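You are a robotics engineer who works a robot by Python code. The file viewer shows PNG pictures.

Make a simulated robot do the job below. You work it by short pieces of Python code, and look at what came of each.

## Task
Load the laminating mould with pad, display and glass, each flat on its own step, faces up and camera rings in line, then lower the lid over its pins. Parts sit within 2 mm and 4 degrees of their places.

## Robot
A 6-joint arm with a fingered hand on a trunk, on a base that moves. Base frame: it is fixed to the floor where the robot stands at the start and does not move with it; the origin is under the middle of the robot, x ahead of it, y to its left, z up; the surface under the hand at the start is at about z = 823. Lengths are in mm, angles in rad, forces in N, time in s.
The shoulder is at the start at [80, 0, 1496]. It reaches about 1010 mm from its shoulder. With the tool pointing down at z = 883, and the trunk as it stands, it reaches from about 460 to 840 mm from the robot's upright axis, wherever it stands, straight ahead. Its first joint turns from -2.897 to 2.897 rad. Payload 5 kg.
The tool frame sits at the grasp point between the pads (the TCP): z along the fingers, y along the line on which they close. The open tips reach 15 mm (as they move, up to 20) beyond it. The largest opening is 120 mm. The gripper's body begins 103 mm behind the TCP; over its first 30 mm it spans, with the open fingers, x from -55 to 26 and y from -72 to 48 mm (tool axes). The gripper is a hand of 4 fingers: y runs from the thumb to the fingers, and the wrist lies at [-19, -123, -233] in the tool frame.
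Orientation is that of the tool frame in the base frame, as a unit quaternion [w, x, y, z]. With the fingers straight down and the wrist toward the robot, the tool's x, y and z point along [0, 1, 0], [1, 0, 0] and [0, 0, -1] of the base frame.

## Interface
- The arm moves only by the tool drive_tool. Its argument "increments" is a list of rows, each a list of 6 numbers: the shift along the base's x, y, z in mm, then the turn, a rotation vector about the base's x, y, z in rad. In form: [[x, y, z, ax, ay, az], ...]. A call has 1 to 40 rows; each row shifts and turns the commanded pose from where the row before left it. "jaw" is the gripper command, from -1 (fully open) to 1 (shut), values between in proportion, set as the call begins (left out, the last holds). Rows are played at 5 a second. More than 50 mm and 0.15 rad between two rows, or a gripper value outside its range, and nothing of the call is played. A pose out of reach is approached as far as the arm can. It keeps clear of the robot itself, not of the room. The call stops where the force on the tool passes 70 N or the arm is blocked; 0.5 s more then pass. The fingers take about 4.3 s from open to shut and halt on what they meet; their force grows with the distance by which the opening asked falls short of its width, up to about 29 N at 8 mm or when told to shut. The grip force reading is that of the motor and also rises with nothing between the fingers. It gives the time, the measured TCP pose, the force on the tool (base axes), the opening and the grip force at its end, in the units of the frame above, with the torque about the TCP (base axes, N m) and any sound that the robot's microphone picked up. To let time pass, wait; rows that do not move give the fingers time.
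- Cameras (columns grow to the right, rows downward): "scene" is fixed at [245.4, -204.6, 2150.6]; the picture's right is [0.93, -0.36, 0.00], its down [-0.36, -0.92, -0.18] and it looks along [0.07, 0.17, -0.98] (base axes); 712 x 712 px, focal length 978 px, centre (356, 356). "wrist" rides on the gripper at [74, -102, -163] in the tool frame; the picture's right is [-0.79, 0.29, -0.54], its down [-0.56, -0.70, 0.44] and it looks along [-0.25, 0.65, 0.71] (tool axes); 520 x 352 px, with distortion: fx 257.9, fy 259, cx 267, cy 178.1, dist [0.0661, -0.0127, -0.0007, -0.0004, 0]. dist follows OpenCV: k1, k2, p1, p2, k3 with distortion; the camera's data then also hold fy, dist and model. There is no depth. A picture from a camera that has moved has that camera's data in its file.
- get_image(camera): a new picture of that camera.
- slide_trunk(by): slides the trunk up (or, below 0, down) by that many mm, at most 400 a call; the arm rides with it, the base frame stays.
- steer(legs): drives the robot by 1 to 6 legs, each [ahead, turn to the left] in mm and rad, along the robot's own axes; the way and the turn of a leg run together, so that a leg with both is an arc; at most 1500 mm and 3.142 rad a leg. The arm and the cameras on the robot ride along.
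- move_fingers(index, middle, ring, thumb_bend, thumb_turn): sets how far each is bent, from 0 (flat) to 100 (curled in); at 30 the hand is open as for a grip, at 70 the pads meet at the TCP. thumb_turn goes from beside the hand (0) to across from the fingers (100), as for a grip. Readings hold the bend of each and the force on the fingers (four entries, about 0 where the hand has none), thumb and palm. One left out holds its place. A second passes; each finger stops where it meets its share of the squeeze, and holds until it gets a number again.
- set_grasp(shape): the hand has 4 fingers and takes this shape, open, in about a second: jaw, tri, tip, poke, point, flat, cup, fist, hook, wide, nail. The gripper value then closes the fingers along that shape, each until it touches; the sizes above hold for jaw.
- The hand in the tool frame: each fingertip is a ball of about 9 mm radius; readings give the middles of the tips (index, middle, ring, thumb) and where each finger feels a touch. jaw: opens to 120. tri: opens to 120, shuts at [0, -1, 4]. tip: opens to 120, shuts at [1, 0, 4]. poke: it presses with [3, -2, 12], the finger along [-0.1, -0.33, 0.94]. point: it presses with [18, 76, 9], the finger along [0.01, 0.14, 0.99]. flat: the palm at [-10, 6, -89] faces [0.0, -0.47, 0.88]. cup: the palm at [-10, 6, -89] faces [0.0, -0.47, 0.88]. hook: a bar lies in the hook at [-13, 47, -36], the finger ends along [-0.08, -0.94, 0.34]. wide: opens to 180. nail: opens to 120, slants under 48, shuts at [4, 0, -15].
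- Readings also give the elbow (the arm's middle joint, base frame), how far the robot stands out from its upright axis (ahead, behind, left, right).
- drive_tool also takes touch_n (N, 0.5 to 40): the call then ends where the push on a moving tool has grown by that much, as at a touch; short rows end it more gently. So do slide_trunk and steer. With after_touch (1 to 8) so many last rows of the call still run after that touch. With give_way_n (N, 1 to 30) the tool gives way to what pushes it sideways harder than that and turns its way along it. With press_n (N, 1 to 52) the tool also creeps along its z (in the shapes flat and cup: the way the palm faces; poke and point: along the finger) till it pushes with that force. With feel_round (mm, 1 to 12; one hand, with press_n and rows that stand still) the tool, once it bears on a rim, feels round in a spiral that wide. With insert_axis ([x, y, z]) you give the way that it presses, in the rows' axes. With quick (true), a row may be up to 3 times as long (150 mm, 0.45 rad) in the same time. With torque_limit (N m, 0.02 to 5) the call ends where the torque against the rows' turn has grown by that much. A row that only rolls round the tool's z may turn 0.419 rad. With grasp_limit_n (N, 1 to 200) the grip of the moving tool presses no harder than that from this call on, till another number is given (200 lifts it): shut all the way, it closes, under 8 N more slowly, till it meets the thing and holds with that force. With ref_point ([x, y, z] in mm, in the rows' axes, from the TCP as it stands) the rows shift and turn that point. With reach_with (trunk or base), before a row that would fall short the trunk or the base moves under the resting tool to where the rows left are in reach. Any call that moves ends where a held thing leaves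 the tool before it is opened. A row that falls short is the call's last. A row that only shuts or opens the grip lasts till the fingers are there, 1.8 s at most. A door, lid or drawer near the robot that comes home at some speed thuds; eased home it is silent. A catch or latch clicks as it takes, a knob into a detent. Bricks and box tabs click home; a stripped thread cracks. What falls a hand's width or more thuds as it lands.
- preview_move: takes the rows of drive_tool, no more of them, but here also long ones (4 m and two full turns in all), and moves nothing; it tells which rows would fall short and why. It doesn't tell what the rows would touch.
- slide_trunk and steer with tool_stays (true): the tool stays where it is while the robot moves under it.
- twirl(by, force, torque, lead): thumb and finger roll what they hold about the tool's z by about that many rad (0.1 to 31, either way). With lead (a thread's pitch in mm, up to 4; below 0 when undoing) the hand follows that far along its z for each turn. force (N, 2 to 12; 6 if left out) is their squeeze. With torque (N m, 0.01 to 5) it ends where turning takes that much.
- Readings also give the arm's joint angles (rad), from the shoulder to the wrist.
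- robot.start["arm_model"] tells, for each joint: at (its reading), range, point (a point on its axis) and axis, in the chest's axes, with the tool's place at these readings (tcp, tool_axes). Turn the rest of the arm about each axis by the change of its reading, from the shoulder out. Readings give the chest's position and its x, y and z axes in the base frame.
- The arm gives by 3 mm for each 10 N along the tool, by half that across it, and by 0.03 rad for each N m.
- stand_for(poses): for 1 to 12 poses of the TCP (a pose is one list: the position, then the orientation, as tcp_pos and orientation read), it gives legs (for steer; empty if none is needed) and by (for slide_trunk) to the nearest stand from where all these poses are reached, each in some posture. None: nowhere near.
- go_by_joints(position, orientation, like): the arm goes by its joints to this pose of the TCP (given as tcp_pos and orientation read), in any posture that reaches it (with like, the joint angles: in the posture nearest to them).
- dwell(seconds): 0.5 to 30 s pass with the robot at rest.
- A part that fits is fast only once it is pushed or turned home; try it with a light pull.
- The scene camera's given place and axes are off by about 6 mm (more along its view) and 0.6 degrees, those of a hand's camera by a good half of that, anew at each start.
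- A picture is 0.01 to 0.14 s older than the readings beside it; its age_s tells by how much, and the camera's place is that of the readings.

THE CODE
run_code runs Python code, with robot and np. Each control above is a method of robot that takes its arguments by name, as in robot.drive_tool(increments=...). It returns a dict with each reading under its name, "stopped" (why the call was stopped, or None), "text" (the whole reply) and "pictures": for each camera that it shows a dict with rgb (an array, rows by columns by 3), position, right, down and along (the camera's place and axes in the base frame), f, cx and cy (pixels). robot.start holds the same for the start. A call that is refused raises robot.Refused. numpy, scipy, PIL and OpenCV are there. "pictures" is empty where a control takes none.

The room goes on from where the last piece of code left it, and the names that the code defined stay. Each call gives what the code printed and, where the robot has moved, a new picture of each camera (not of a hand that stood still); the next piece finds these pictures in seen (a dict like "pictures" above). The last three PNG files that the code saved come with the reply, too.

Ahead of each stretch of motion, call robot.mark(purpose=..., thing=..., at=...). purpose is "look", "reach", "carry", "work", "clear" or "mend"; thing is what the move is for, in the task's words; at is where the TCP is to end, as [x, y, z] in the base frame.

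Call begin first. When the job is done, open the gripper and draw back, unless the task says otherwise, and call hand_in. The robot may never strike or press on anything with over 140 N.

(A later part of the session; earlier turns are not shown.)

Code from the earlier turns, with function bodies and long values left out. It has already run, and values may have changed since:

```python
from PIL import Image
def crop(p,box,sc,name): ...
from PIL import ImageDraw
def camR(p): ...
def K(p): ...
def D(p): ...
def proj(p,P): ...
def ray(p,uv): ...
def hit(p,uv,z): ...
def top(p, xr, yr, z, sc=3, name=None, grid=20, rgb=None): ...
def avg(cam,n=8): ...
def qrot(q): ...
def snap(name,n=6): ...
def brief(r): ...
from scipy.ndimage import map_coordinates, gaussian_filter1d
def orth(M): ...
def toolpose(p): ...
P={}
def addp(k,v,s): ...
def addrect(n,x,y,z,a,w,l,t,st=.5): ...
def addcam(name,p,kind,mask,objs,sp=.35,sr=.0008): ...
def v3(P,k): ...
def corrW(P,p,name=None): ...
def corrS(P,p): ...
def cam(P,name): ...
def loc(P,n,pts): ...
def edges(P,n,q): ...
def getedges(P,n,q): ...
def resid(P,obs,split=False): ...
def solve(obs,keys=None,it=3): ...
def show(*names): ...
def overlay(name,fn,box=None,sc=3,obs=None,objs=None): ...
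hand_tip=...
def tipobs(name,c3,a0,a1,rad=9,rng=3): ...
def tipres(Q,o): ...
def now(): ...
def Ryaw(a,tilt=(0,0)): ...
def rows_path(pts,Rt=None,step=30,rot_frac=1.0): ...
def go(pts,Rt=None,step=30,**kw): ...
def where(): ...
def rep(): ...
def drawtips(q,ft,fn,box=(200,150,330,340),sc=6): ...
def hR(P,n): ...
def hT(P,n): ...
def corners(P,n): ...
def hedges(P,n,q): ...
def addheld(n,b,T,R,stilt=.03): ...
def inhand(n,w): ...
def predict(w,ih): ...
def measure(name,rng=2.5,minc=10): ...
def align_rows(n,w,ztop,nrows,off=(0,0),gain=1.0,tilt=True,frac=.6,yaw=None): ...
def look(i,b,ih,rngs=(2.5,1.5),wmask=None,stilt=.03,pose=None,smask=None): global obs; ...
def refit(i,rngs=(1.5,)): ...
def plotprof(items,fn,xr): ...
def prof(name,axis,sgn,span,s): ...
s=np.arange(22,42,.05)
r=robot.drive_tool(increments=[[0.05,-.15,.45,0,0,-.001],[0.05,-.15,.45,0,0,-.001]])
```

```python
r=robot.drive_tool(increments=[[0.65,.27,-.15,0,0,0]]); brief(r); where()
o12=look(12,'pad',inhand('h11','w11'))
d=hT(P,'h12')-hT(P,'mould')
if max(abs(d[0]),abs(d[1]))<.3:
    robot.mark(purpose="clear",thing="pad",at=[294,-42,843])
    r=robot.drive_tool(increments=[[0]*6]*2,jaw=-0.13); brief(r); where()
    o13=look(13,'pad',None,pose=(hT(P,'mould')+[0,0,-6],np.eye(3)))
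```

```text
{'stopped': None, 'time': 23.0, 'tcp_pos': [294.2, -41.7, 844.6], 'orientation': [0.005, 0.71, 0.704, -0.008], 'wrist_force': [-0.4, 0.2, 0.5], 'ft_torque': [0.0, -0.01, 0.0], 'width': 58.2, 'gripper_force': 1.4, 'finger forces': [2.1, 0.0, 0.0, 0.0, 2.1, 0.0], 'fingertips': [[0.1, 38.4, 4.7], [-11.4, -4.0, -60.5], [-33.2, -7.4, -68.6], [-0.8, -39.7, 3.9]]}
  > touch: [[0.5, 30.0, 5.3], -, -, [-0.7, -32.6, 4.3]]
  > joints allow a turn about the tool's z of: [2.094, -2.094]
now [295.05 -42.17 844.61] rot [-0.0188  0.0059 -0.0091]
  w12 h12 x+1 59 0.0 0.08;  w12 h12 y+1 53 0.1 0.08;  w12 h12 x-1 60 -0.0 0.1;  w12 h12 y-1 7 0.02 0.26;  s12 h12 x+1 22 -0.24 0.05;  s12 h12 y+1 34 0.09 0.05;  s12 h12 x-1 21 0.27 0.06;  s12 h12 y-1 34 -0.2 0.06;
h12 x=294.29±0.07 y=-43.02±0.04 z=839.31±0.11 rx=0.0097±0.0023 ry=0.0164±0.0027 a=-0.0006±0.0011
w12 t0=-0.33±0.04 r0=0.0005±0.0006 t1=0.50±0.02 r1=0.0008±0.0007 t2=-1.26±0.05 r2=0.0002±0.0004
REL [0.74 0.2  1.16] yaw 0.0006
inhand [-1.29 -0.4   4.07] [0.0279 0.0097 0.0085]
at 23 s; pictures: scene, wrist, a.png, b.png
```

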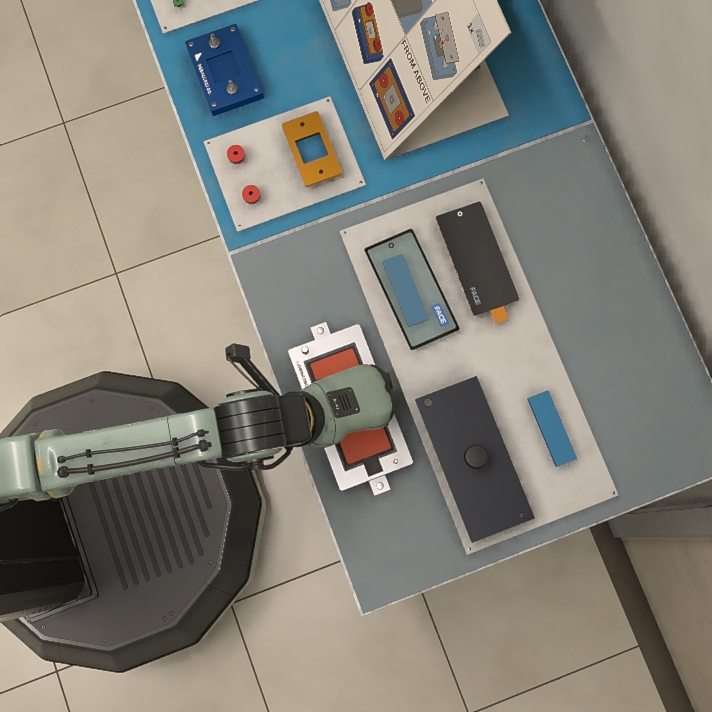

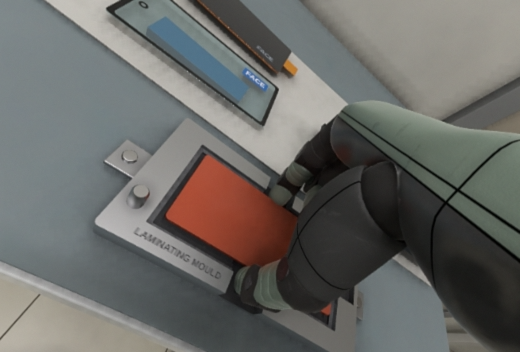

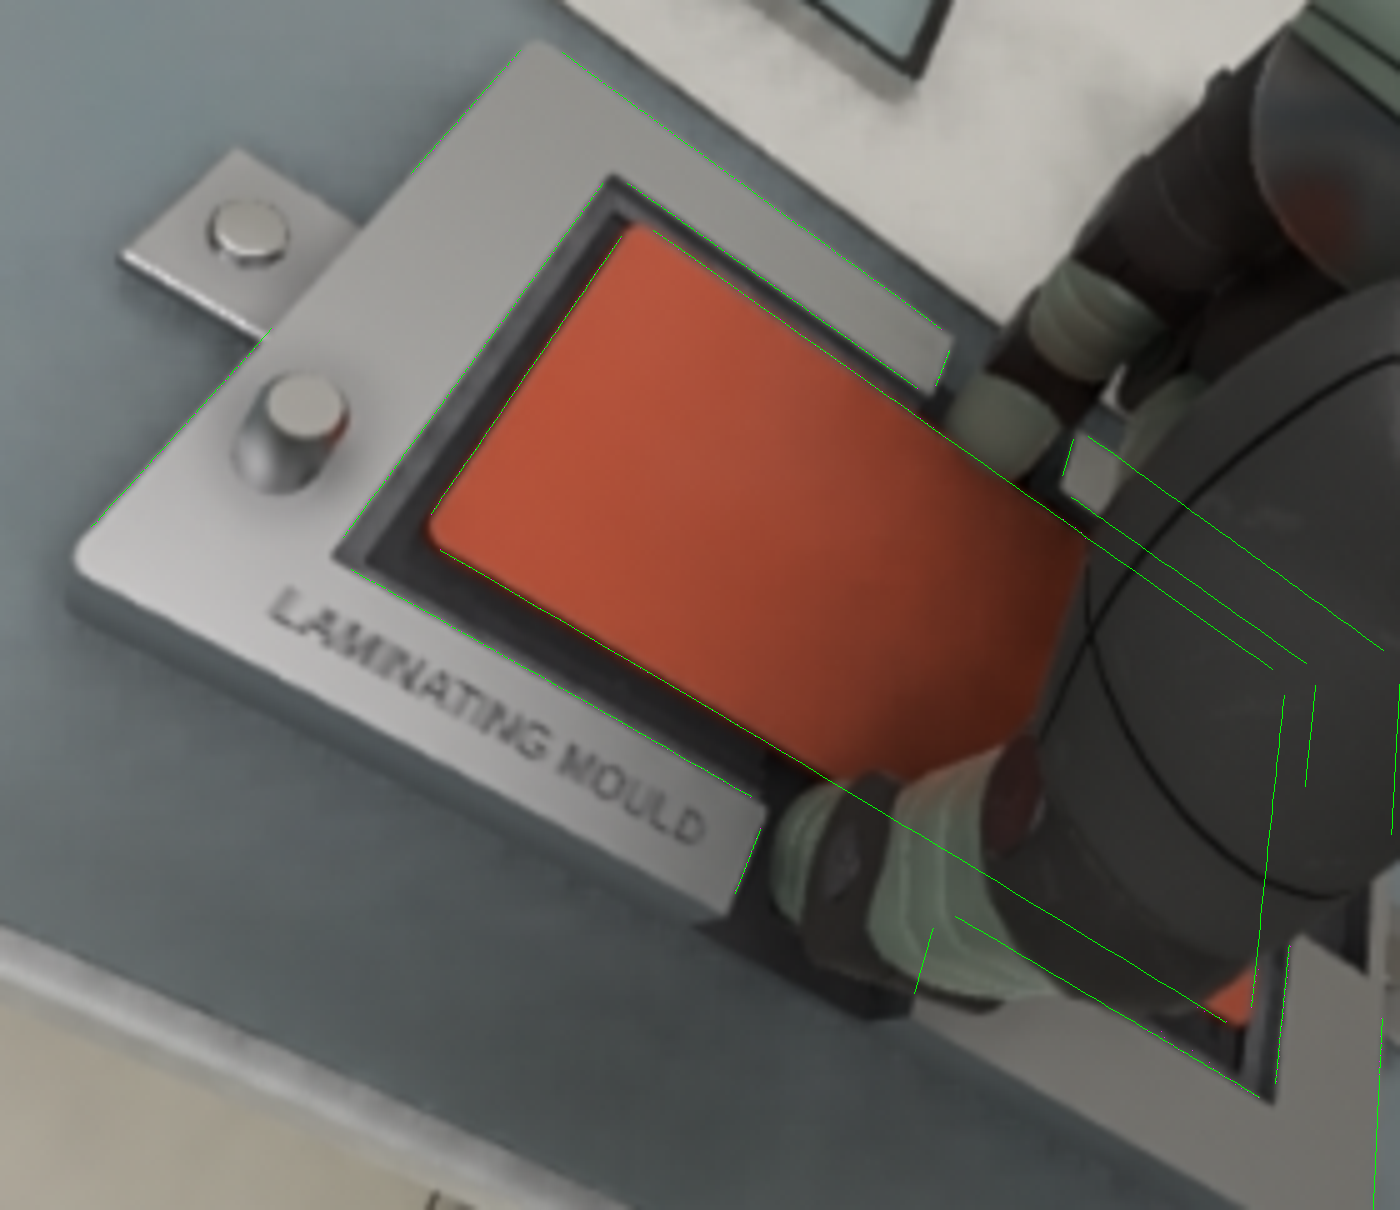

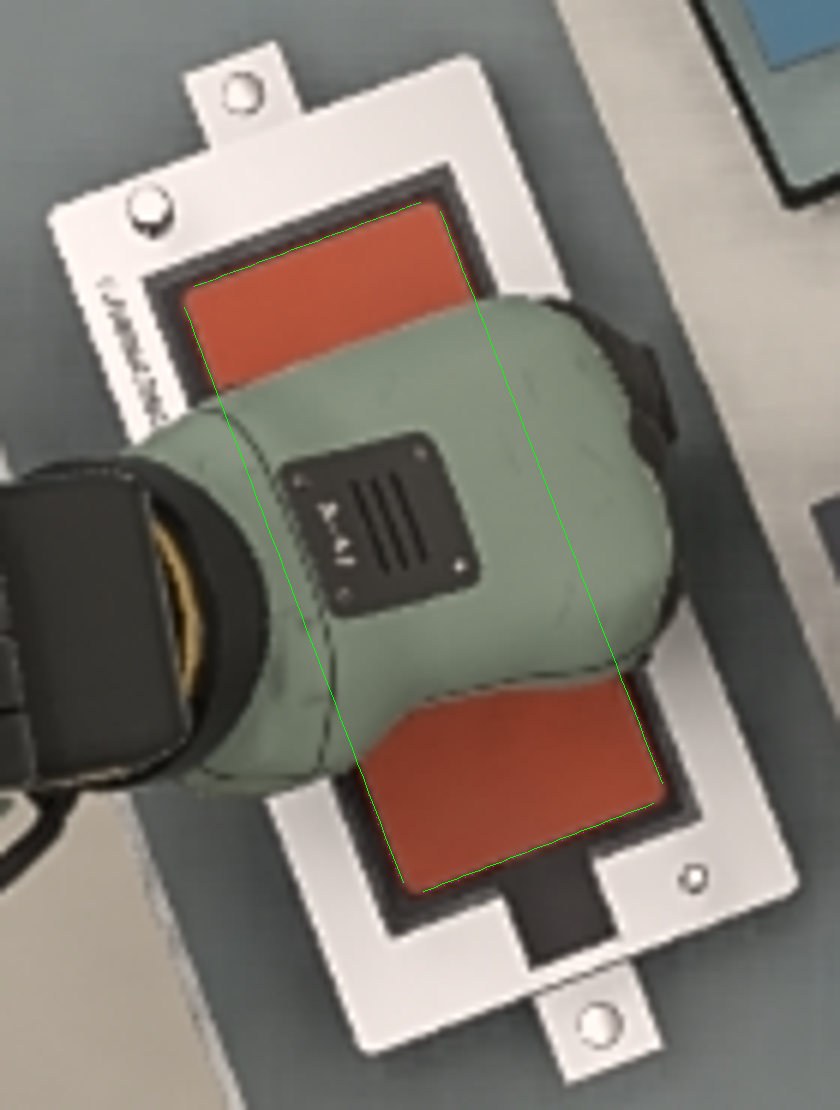

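```python
r=robot.drive_tool(increments=[[-0.5,-.1,-.15,0,0,0]]); brief(r); where(); print(r['chest position'],r['chest axes'],r['joint angles'])
o13=look(13,'pad',inhand('h12','w12'))
d=hT(P,'h13')-hT(P,'mould')
if max(abs(d[0]),abs(d[1]))<.35:
    robot.mark(purpose="clear",thing="pad",at=[294,-42,843])
    r=robot.drive_tool(increments=[[0]*6]*2,jaw=-0.13); brief(r); where()
    o14=look(14,'pad',None,pose=(hT(P,'mould')+[0,0,-6],np.eye(3)))
```

```text
{'stopped': None, 'time': 23.5, 'tcp_pos': [294.8, -40.9, 843.2], 'orientation': [0.004, 0.71, 0.704, -0.007], 'wrist_force': [0.3, 0.6, -0.5], 'ft_torque': [-0.04, -0.01, 0.0], 'width': 58.2, 'gripper_force': 1.8, 'finger forces': [2.1, 0.1, 0.0, 0.0, 2.1, 0.1], 'fingertips': [[0.1, 38.4, 4.7], [-11.4, -4.0, -60.5], [-33.2, -7.4, -68.6], [-0.8, -39.7, 3.9]]}
  > touch: [[0.8, 29.4, 4.6], -, -, [0.0, -31.5, 4.2]]
  > joints allow a turn about the tool's z of: [2.094, -2.094]
now [294.03 -41.7  843.57] rot [-0.0186  0.0082 -0.0097]
[-200.7, 0.2, 1496.5] [[1.0, 0.0, 0.0], [0.0, 1.0, 0.0], [0.0, 0.0, 1.0]] [0.187, -0.199, 0.0, 1.85, 0.108, -1.018, -0.211]
  w13 h13 x+1 59 -0.0 0.05;  w13 h13 y+1 53 0.09 0.06;  w13 h13 x-1 60 0.0 0.13;  w13 h13 y-1 7 0.02 0.23;  s13 h13 x+1 22 -0.32 0.05;  s13 h13 y+1 34 0.09 0.05;  s13 h13 x-1 22 0.28 0.06;  s13 h13 y-1 34 -0.26 0.06;
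h13 x=293.37±0.07 y=-42.68±0.04 z=838.88±0.11 rx=0.0080±0.0023 ry=0.0150±0.0028 a=-0.0011±0.0011
w13 t0=-0.31±0.04 r0=0.0007±0.0006 t1=0.43±0.02 r1=-0.0000±0.0007 t2=-0.59±0.06 r2=0.0005±0.0004
REL [-0.18  0.55  0.72] yaw 0.0001
inhand [-1.33 -0.31  4.13] [0.0258 0.0069 0.0082]
at 24 s; pictures: scene, wrist, a.png, b.png
```

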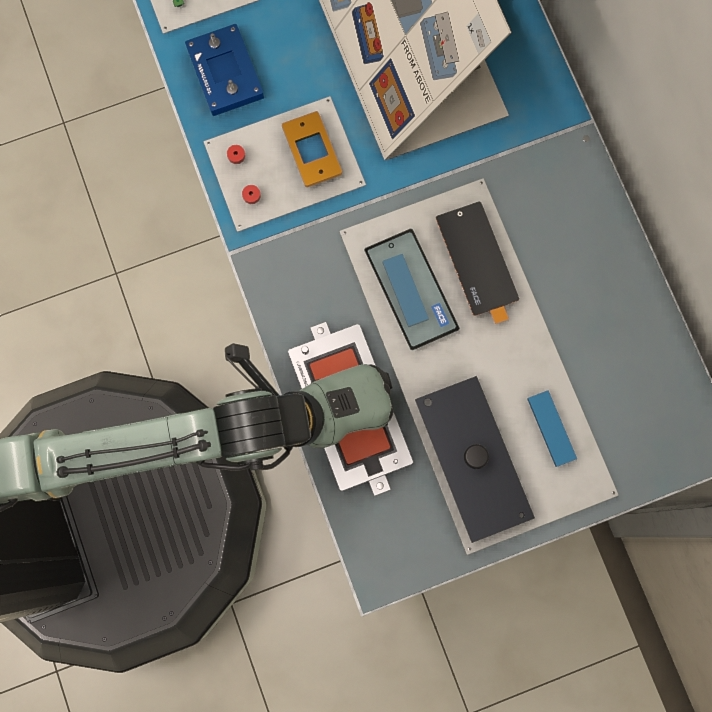

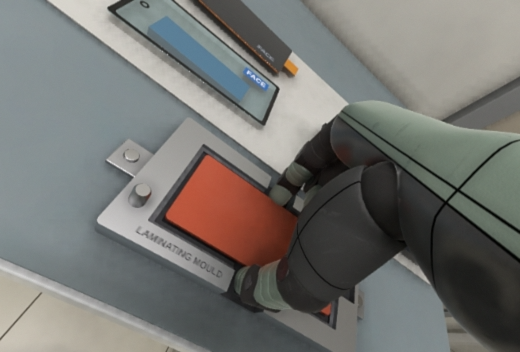

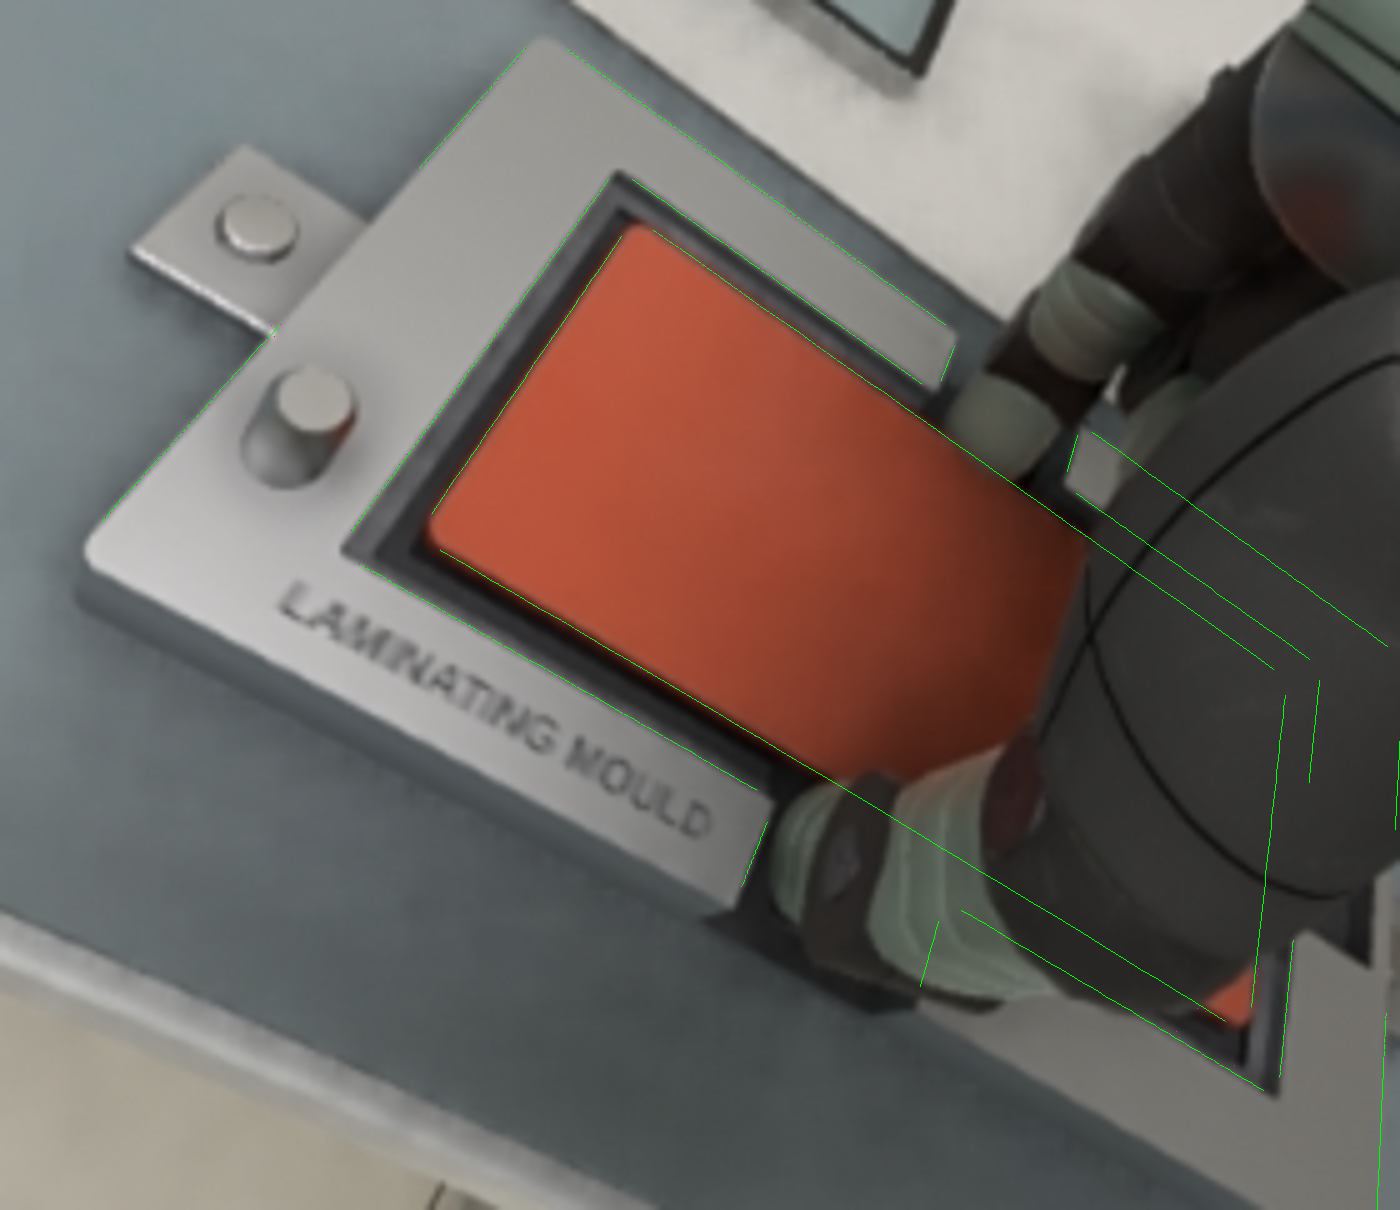

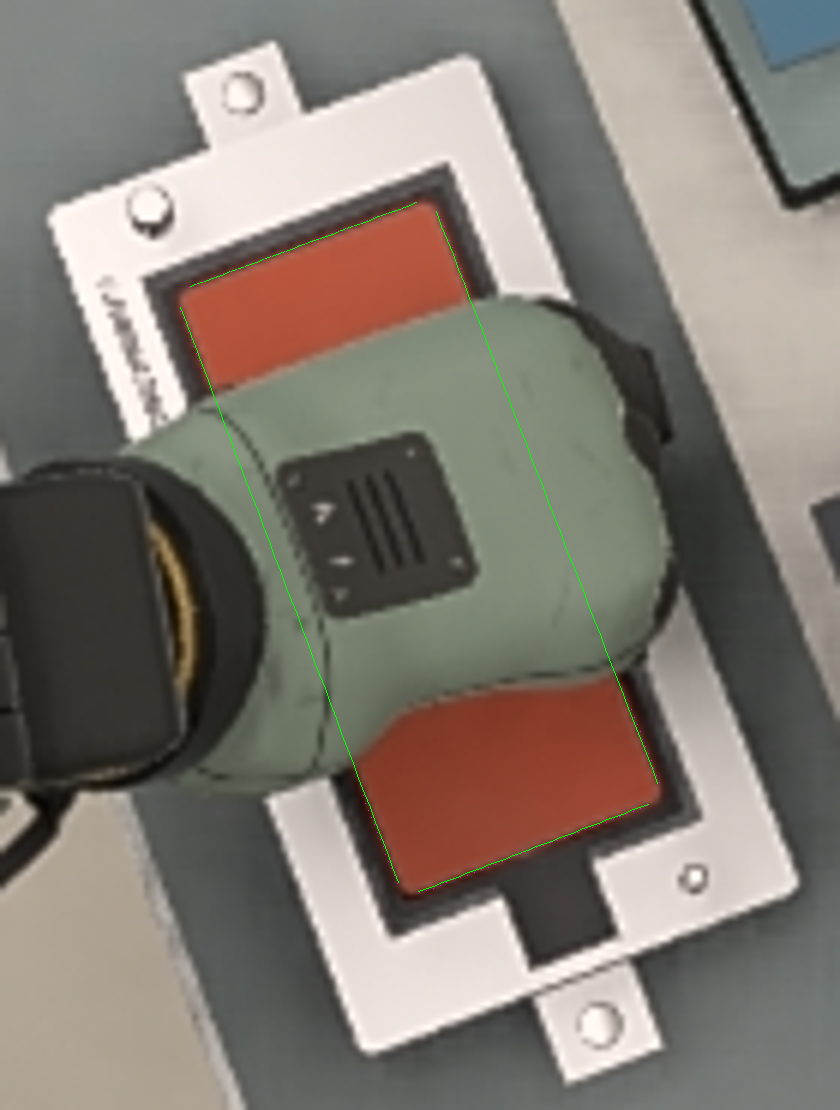

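```python
r=robot.drive_tool(increments=[[0.1,-.4,0.1,0,0,0]]); brief(r); where()
o14=look(14,'pad',inhand('h13','w13'))
d=hT(P,'h14')-hT(P,'mould')
if max(abs(d[0]),abs(d[1]))<.45:
    robot.mark(purpose="clear",thing="pad",at=[294,-42,843])
    r=robot.drive_tool(increments=[[0]*6]*2,jaw=-0.13); brief(r); where()
    o15=look(15,'pad',None,pose=(hT(P,'mould')+[0,0,-6],np.eye(3)))
```

```text
{'stopped': None, 'time': 24.2, 'tcp_pos': [294.7, -40.7, 843.8], 'orientation': [0.004, 0.71, 0.704, -0.007], 'wrist_force': [-0.5, -0.2, -0.1], 'ft_torque': [-0.03, 0.01, 0.0], 'width': 58.2, 'gripper_force': 1.1, 'finger forces': [2.1, 0.1, 0.0, 0.1, 2.1, 0.0], 'fingertips': [[0.1, 38.4, 4.7], [-11.4, -4.0, -60.5], [-33.2, -7.4, -68.6], [-0.8, -39.7, 3.9]]}
  > touch: [[-0.3, 30.0, 4.8], -, -, [-0.1, -32.0, 4.2]]
  > joints allow a turn about the tool's z of: [2.094, -2.094]
now [294.51 -42.52 843.87] rot [-0.0179  0.0067 -0.0079]
  w14 h14 x+1 59 0.01 0.08;  w14 h14 y+1 53 0.1 0.09;  w14 h14 x-1 60 -0.01 0.11;  w14 h14 y-1 7 0.03 0.23;  s14 h14 x+1 22 -0.25 0.04;  s14 h14 y+1 34 0.08 0.05;  s14 h14 x-1 22 0.25 0.07;  s14 h14 y-1 34 -0.3 0.05;
h14 x=293.04±0.07 y=-43.34±0.04 z=839.36±0.11 rx=0.0093±0.0023 ry=0.0148±0.0028 a=-0.0007±0.0011
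w14 t0=-1.04±0.04 r0=0.0006±0.0006 t1=0.54±0.02 r1=0.0005±0.0007 t2=-0.47±0.05 r2=-0.0007±0.0004
REL [-0.51 -0.12  1.21] yaw 0.0005
inhand [-1.3  -0.4   4.06] [0.0266 0.0076 0.0081]
at 24 s; pictures: scene, wrist, a.png, b.png
```

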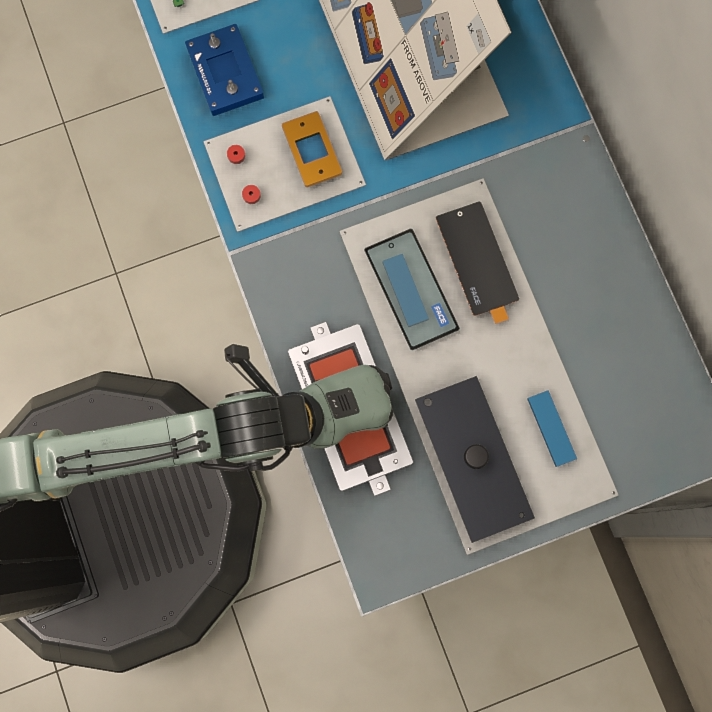

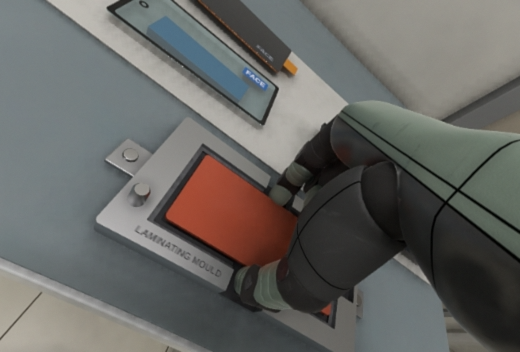

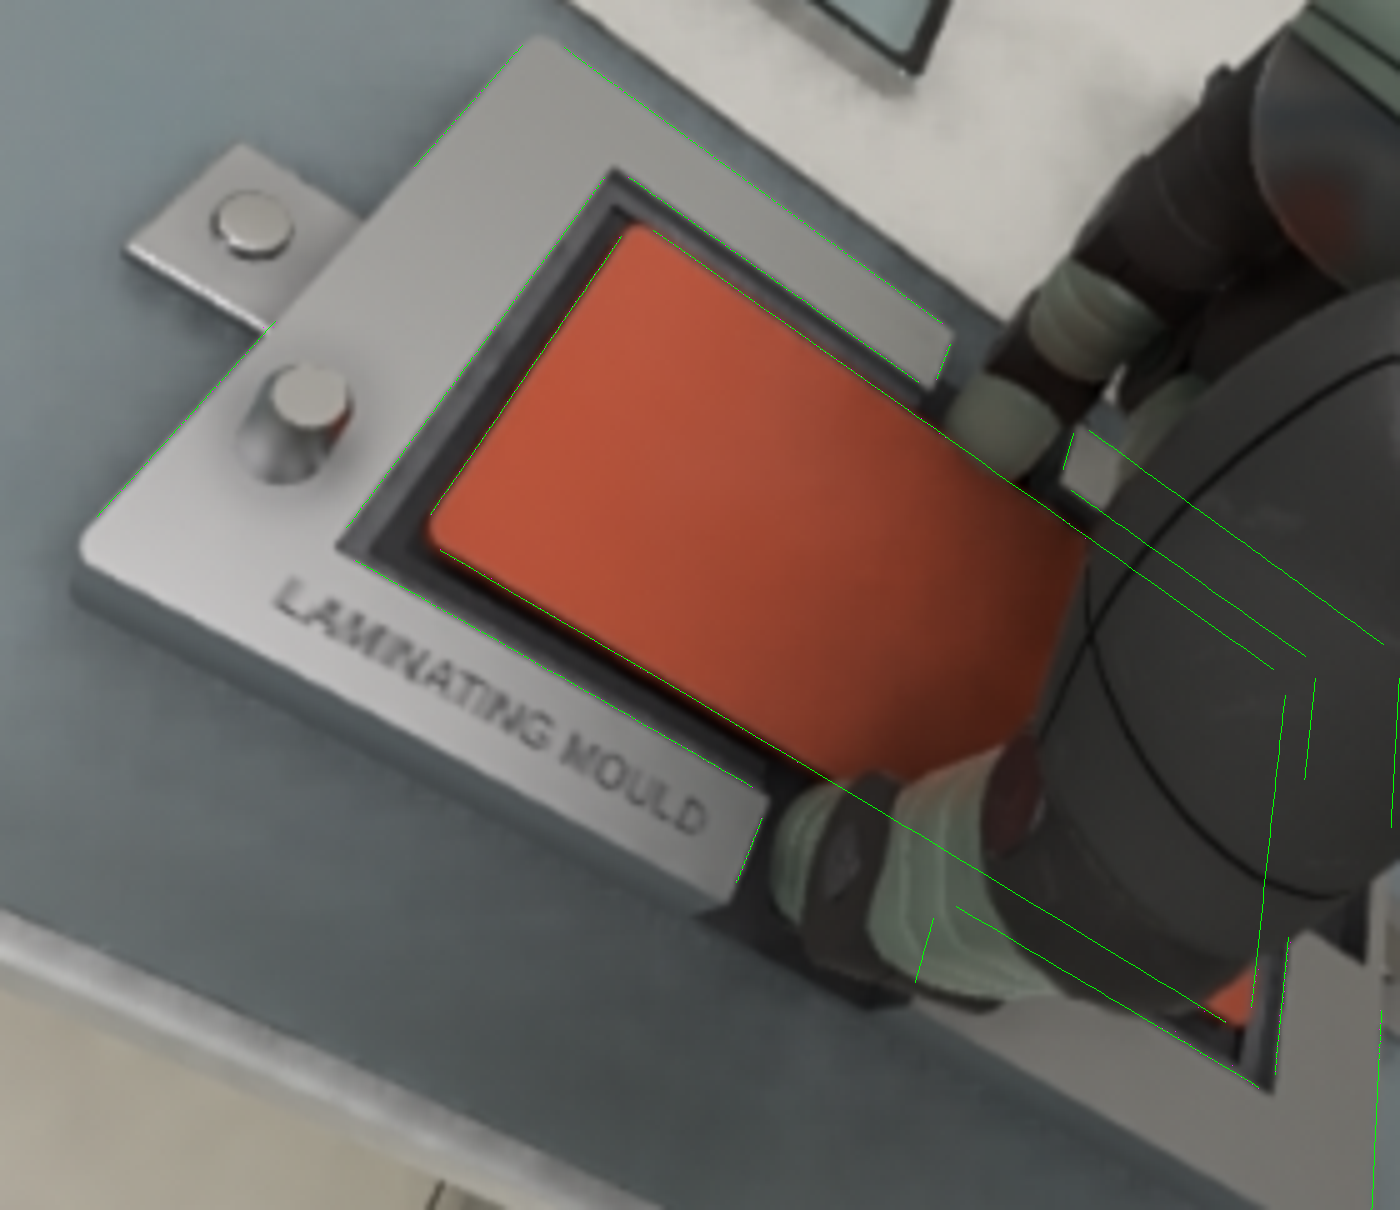

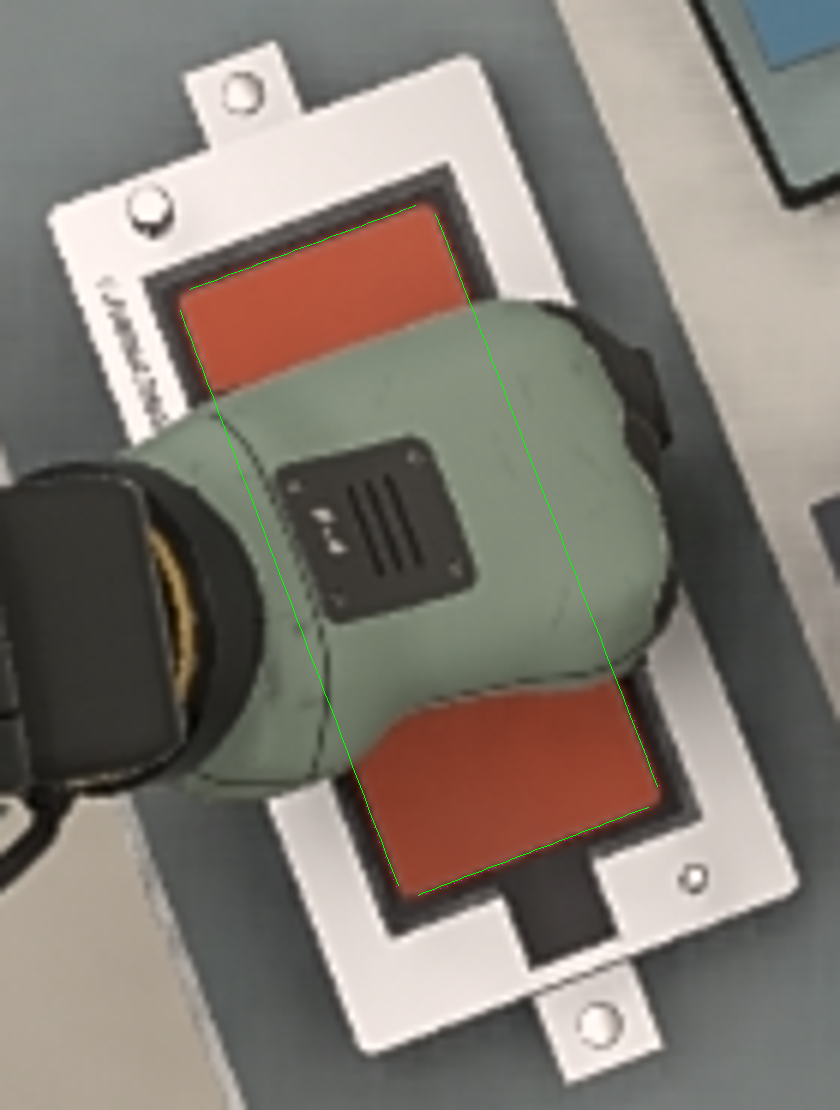

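```python
robot.mark(purpose="clear",thing="pad",at=[294,-42,843])
r=robot.drive_tool(increments=[[0.15,0,0,0,0,0],[0]*6],jaw=-0.13); brief(r); where()
o15=look(15,'pad',None,pose=(hT(P,'mould')+[0,0,-6],np.eye(3)),rngs=(3,2,1.5))
```

```text
{'stopped': None, 'time': 25.5, 'tcp_pos': [294.9, -40.7, 844.0], 'orientation': [0.004, 0.71, 0.704, -0.007], 'wrist_force': [0.1, 0.4, 0.2], 'ft_torque': [0.0, 0.0, 0.01], 'width': 67.9, 'gripper_force': 0.1, 'finger forces': [0.1, 0.1, 0.0, 0.0, 0.1, 0.1], 'fingertips': [[0.6, 43.0, 4.9], [-11.2, -4.4, -55.6], [-33.5, -8.9, -65.5], [0.3, -43.9, 3.7]]}
  > joints allow a turn about the tool's z of: [2.094, -2.094]
now [294.76 -42.45 844.02] rot [-0.0182  0.0065 -0.0078]
  w15 h15 x+1 70 0.0 0.08;  w15 h15 y+1 52 -0.0 0.06;  w15 h15 x-1 57 -0.0 0.1;  s15 h15 x+1 22 -0.1 0.04;  s15 h15 y+1 34 -0.0 0.06;  s15 h15 x-1 21 0.1 0.05;  s15 h15 y-1 34 -0.1 0.06;
h15 x=293.53±0.07 y=-43.26±0.04 z=832.69±0.21 rx=0.0023±0.0034 ry=0.0150±0.0031 a=-0.0008±0.0011
w15 t0=-1.01±0.05 r0=0.0006±0.0006 t1=0.58±0.02 r1=0.0006±0.0007 t2=-0.49±0.06 r2=-0.0007±0.0004
REL [-0.02 -0.03 -5.46] yaw 0.0004
inhand [-1.2  -0.13 10.86] [0.0199 0.0079 0.0079]
at 26 s; pictures: scene, wrist, a.png, b.png
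```

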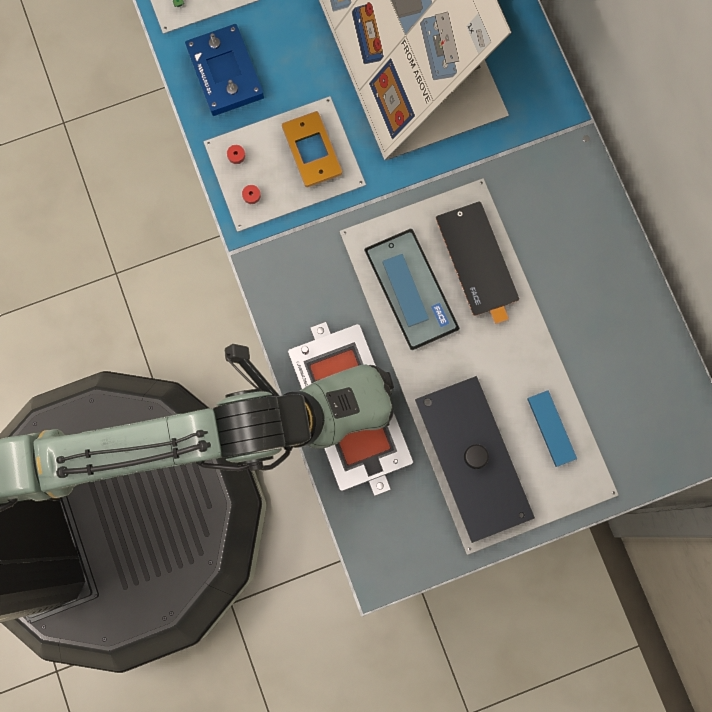

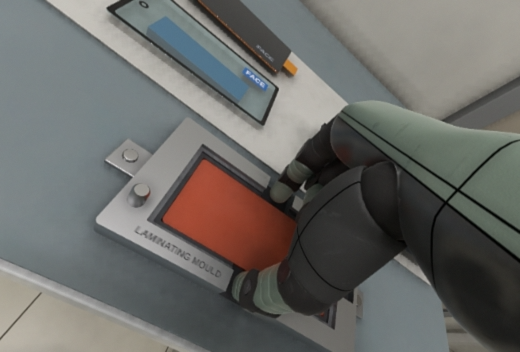

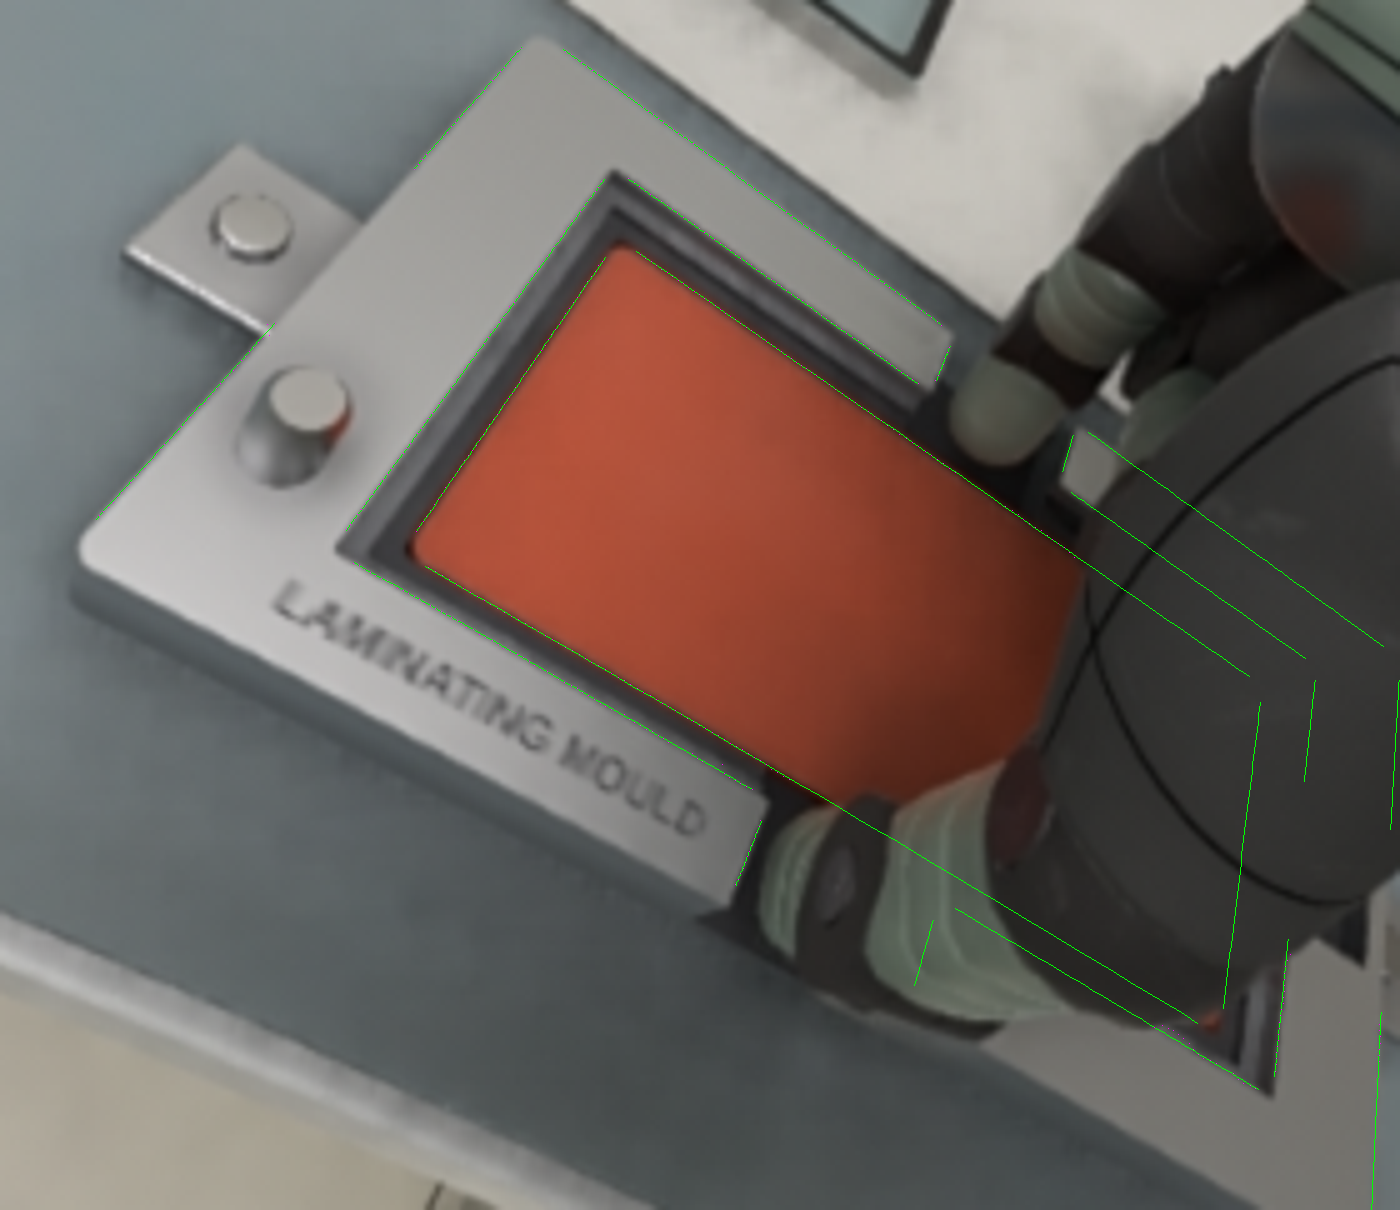

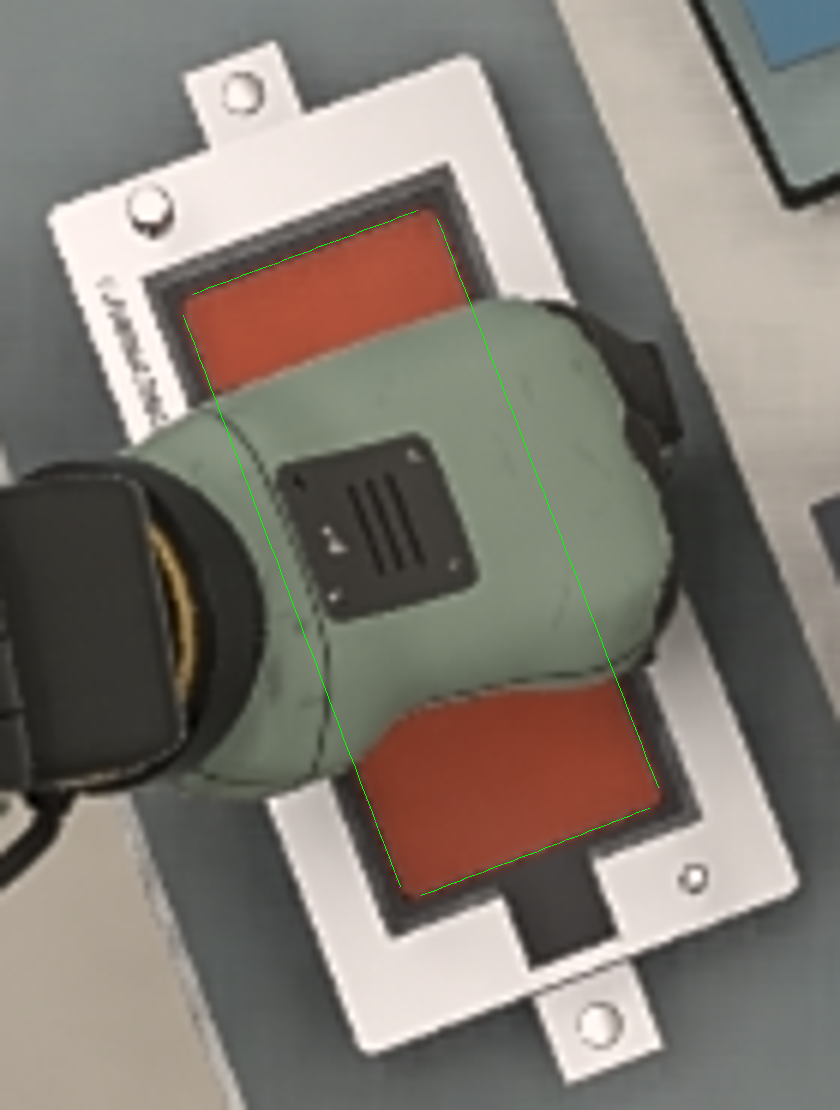

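```python
robot.mark(purpose="reach",thing="display",at=[534,88,841])
t,R=now()
r=go([t+[0,0,16],t+[20,11,32],[515,78,876],[534,87.7,856]],Ryaw(-.0235),[8,14,32,10],jaw=-0.30)
v=snap('16'); addcam('w16',v['W'],'W',hand_tip,['mat','disp','glass'],sp=.6)
addcam('s16',v['S'],'S',[[(200,330),(380,200),(560,180),(560,330),(420,360),(300,400),(200,440)]],['h16']); addheld('h16','pad',hT(P,'h15'),np.eye(3))
overlay('w16','a.png',(0,60,360,352),4); crop(v['S'],(270,300,450,510),5,'b.png')
```

```text
{'stopped': None, 'time': 29.0, 'tcp_pos': [533.9, 88.7, 855.4], 'orientation': [0.0, 0.716, 0.698, 0.0], 'wrist_force': [0.0, -0.6, 0.2], 'ft_torque': [0.02, -0.01, -0.04], 'width': 78.2, 'gripper_force': 0.0, 'finger forces': [0.1, 0.0, 0.0, 0.0, 0.0, 0.0], 'fingertips': [[-0.1, 49.4, 5.4], [-11.2, -4.4, -55.6], [-33.5, -8.9, -65.5], [0.1, -49.0, 4.2]]}
  > joints allow a turn about the tool's z of: [1.222, -1.222]
now [533.22  88.33 854.37] rot [ 0.0004  0.002  -0.0261]
at 29 s; pictures: scene, wrist, a.png, b.png
```

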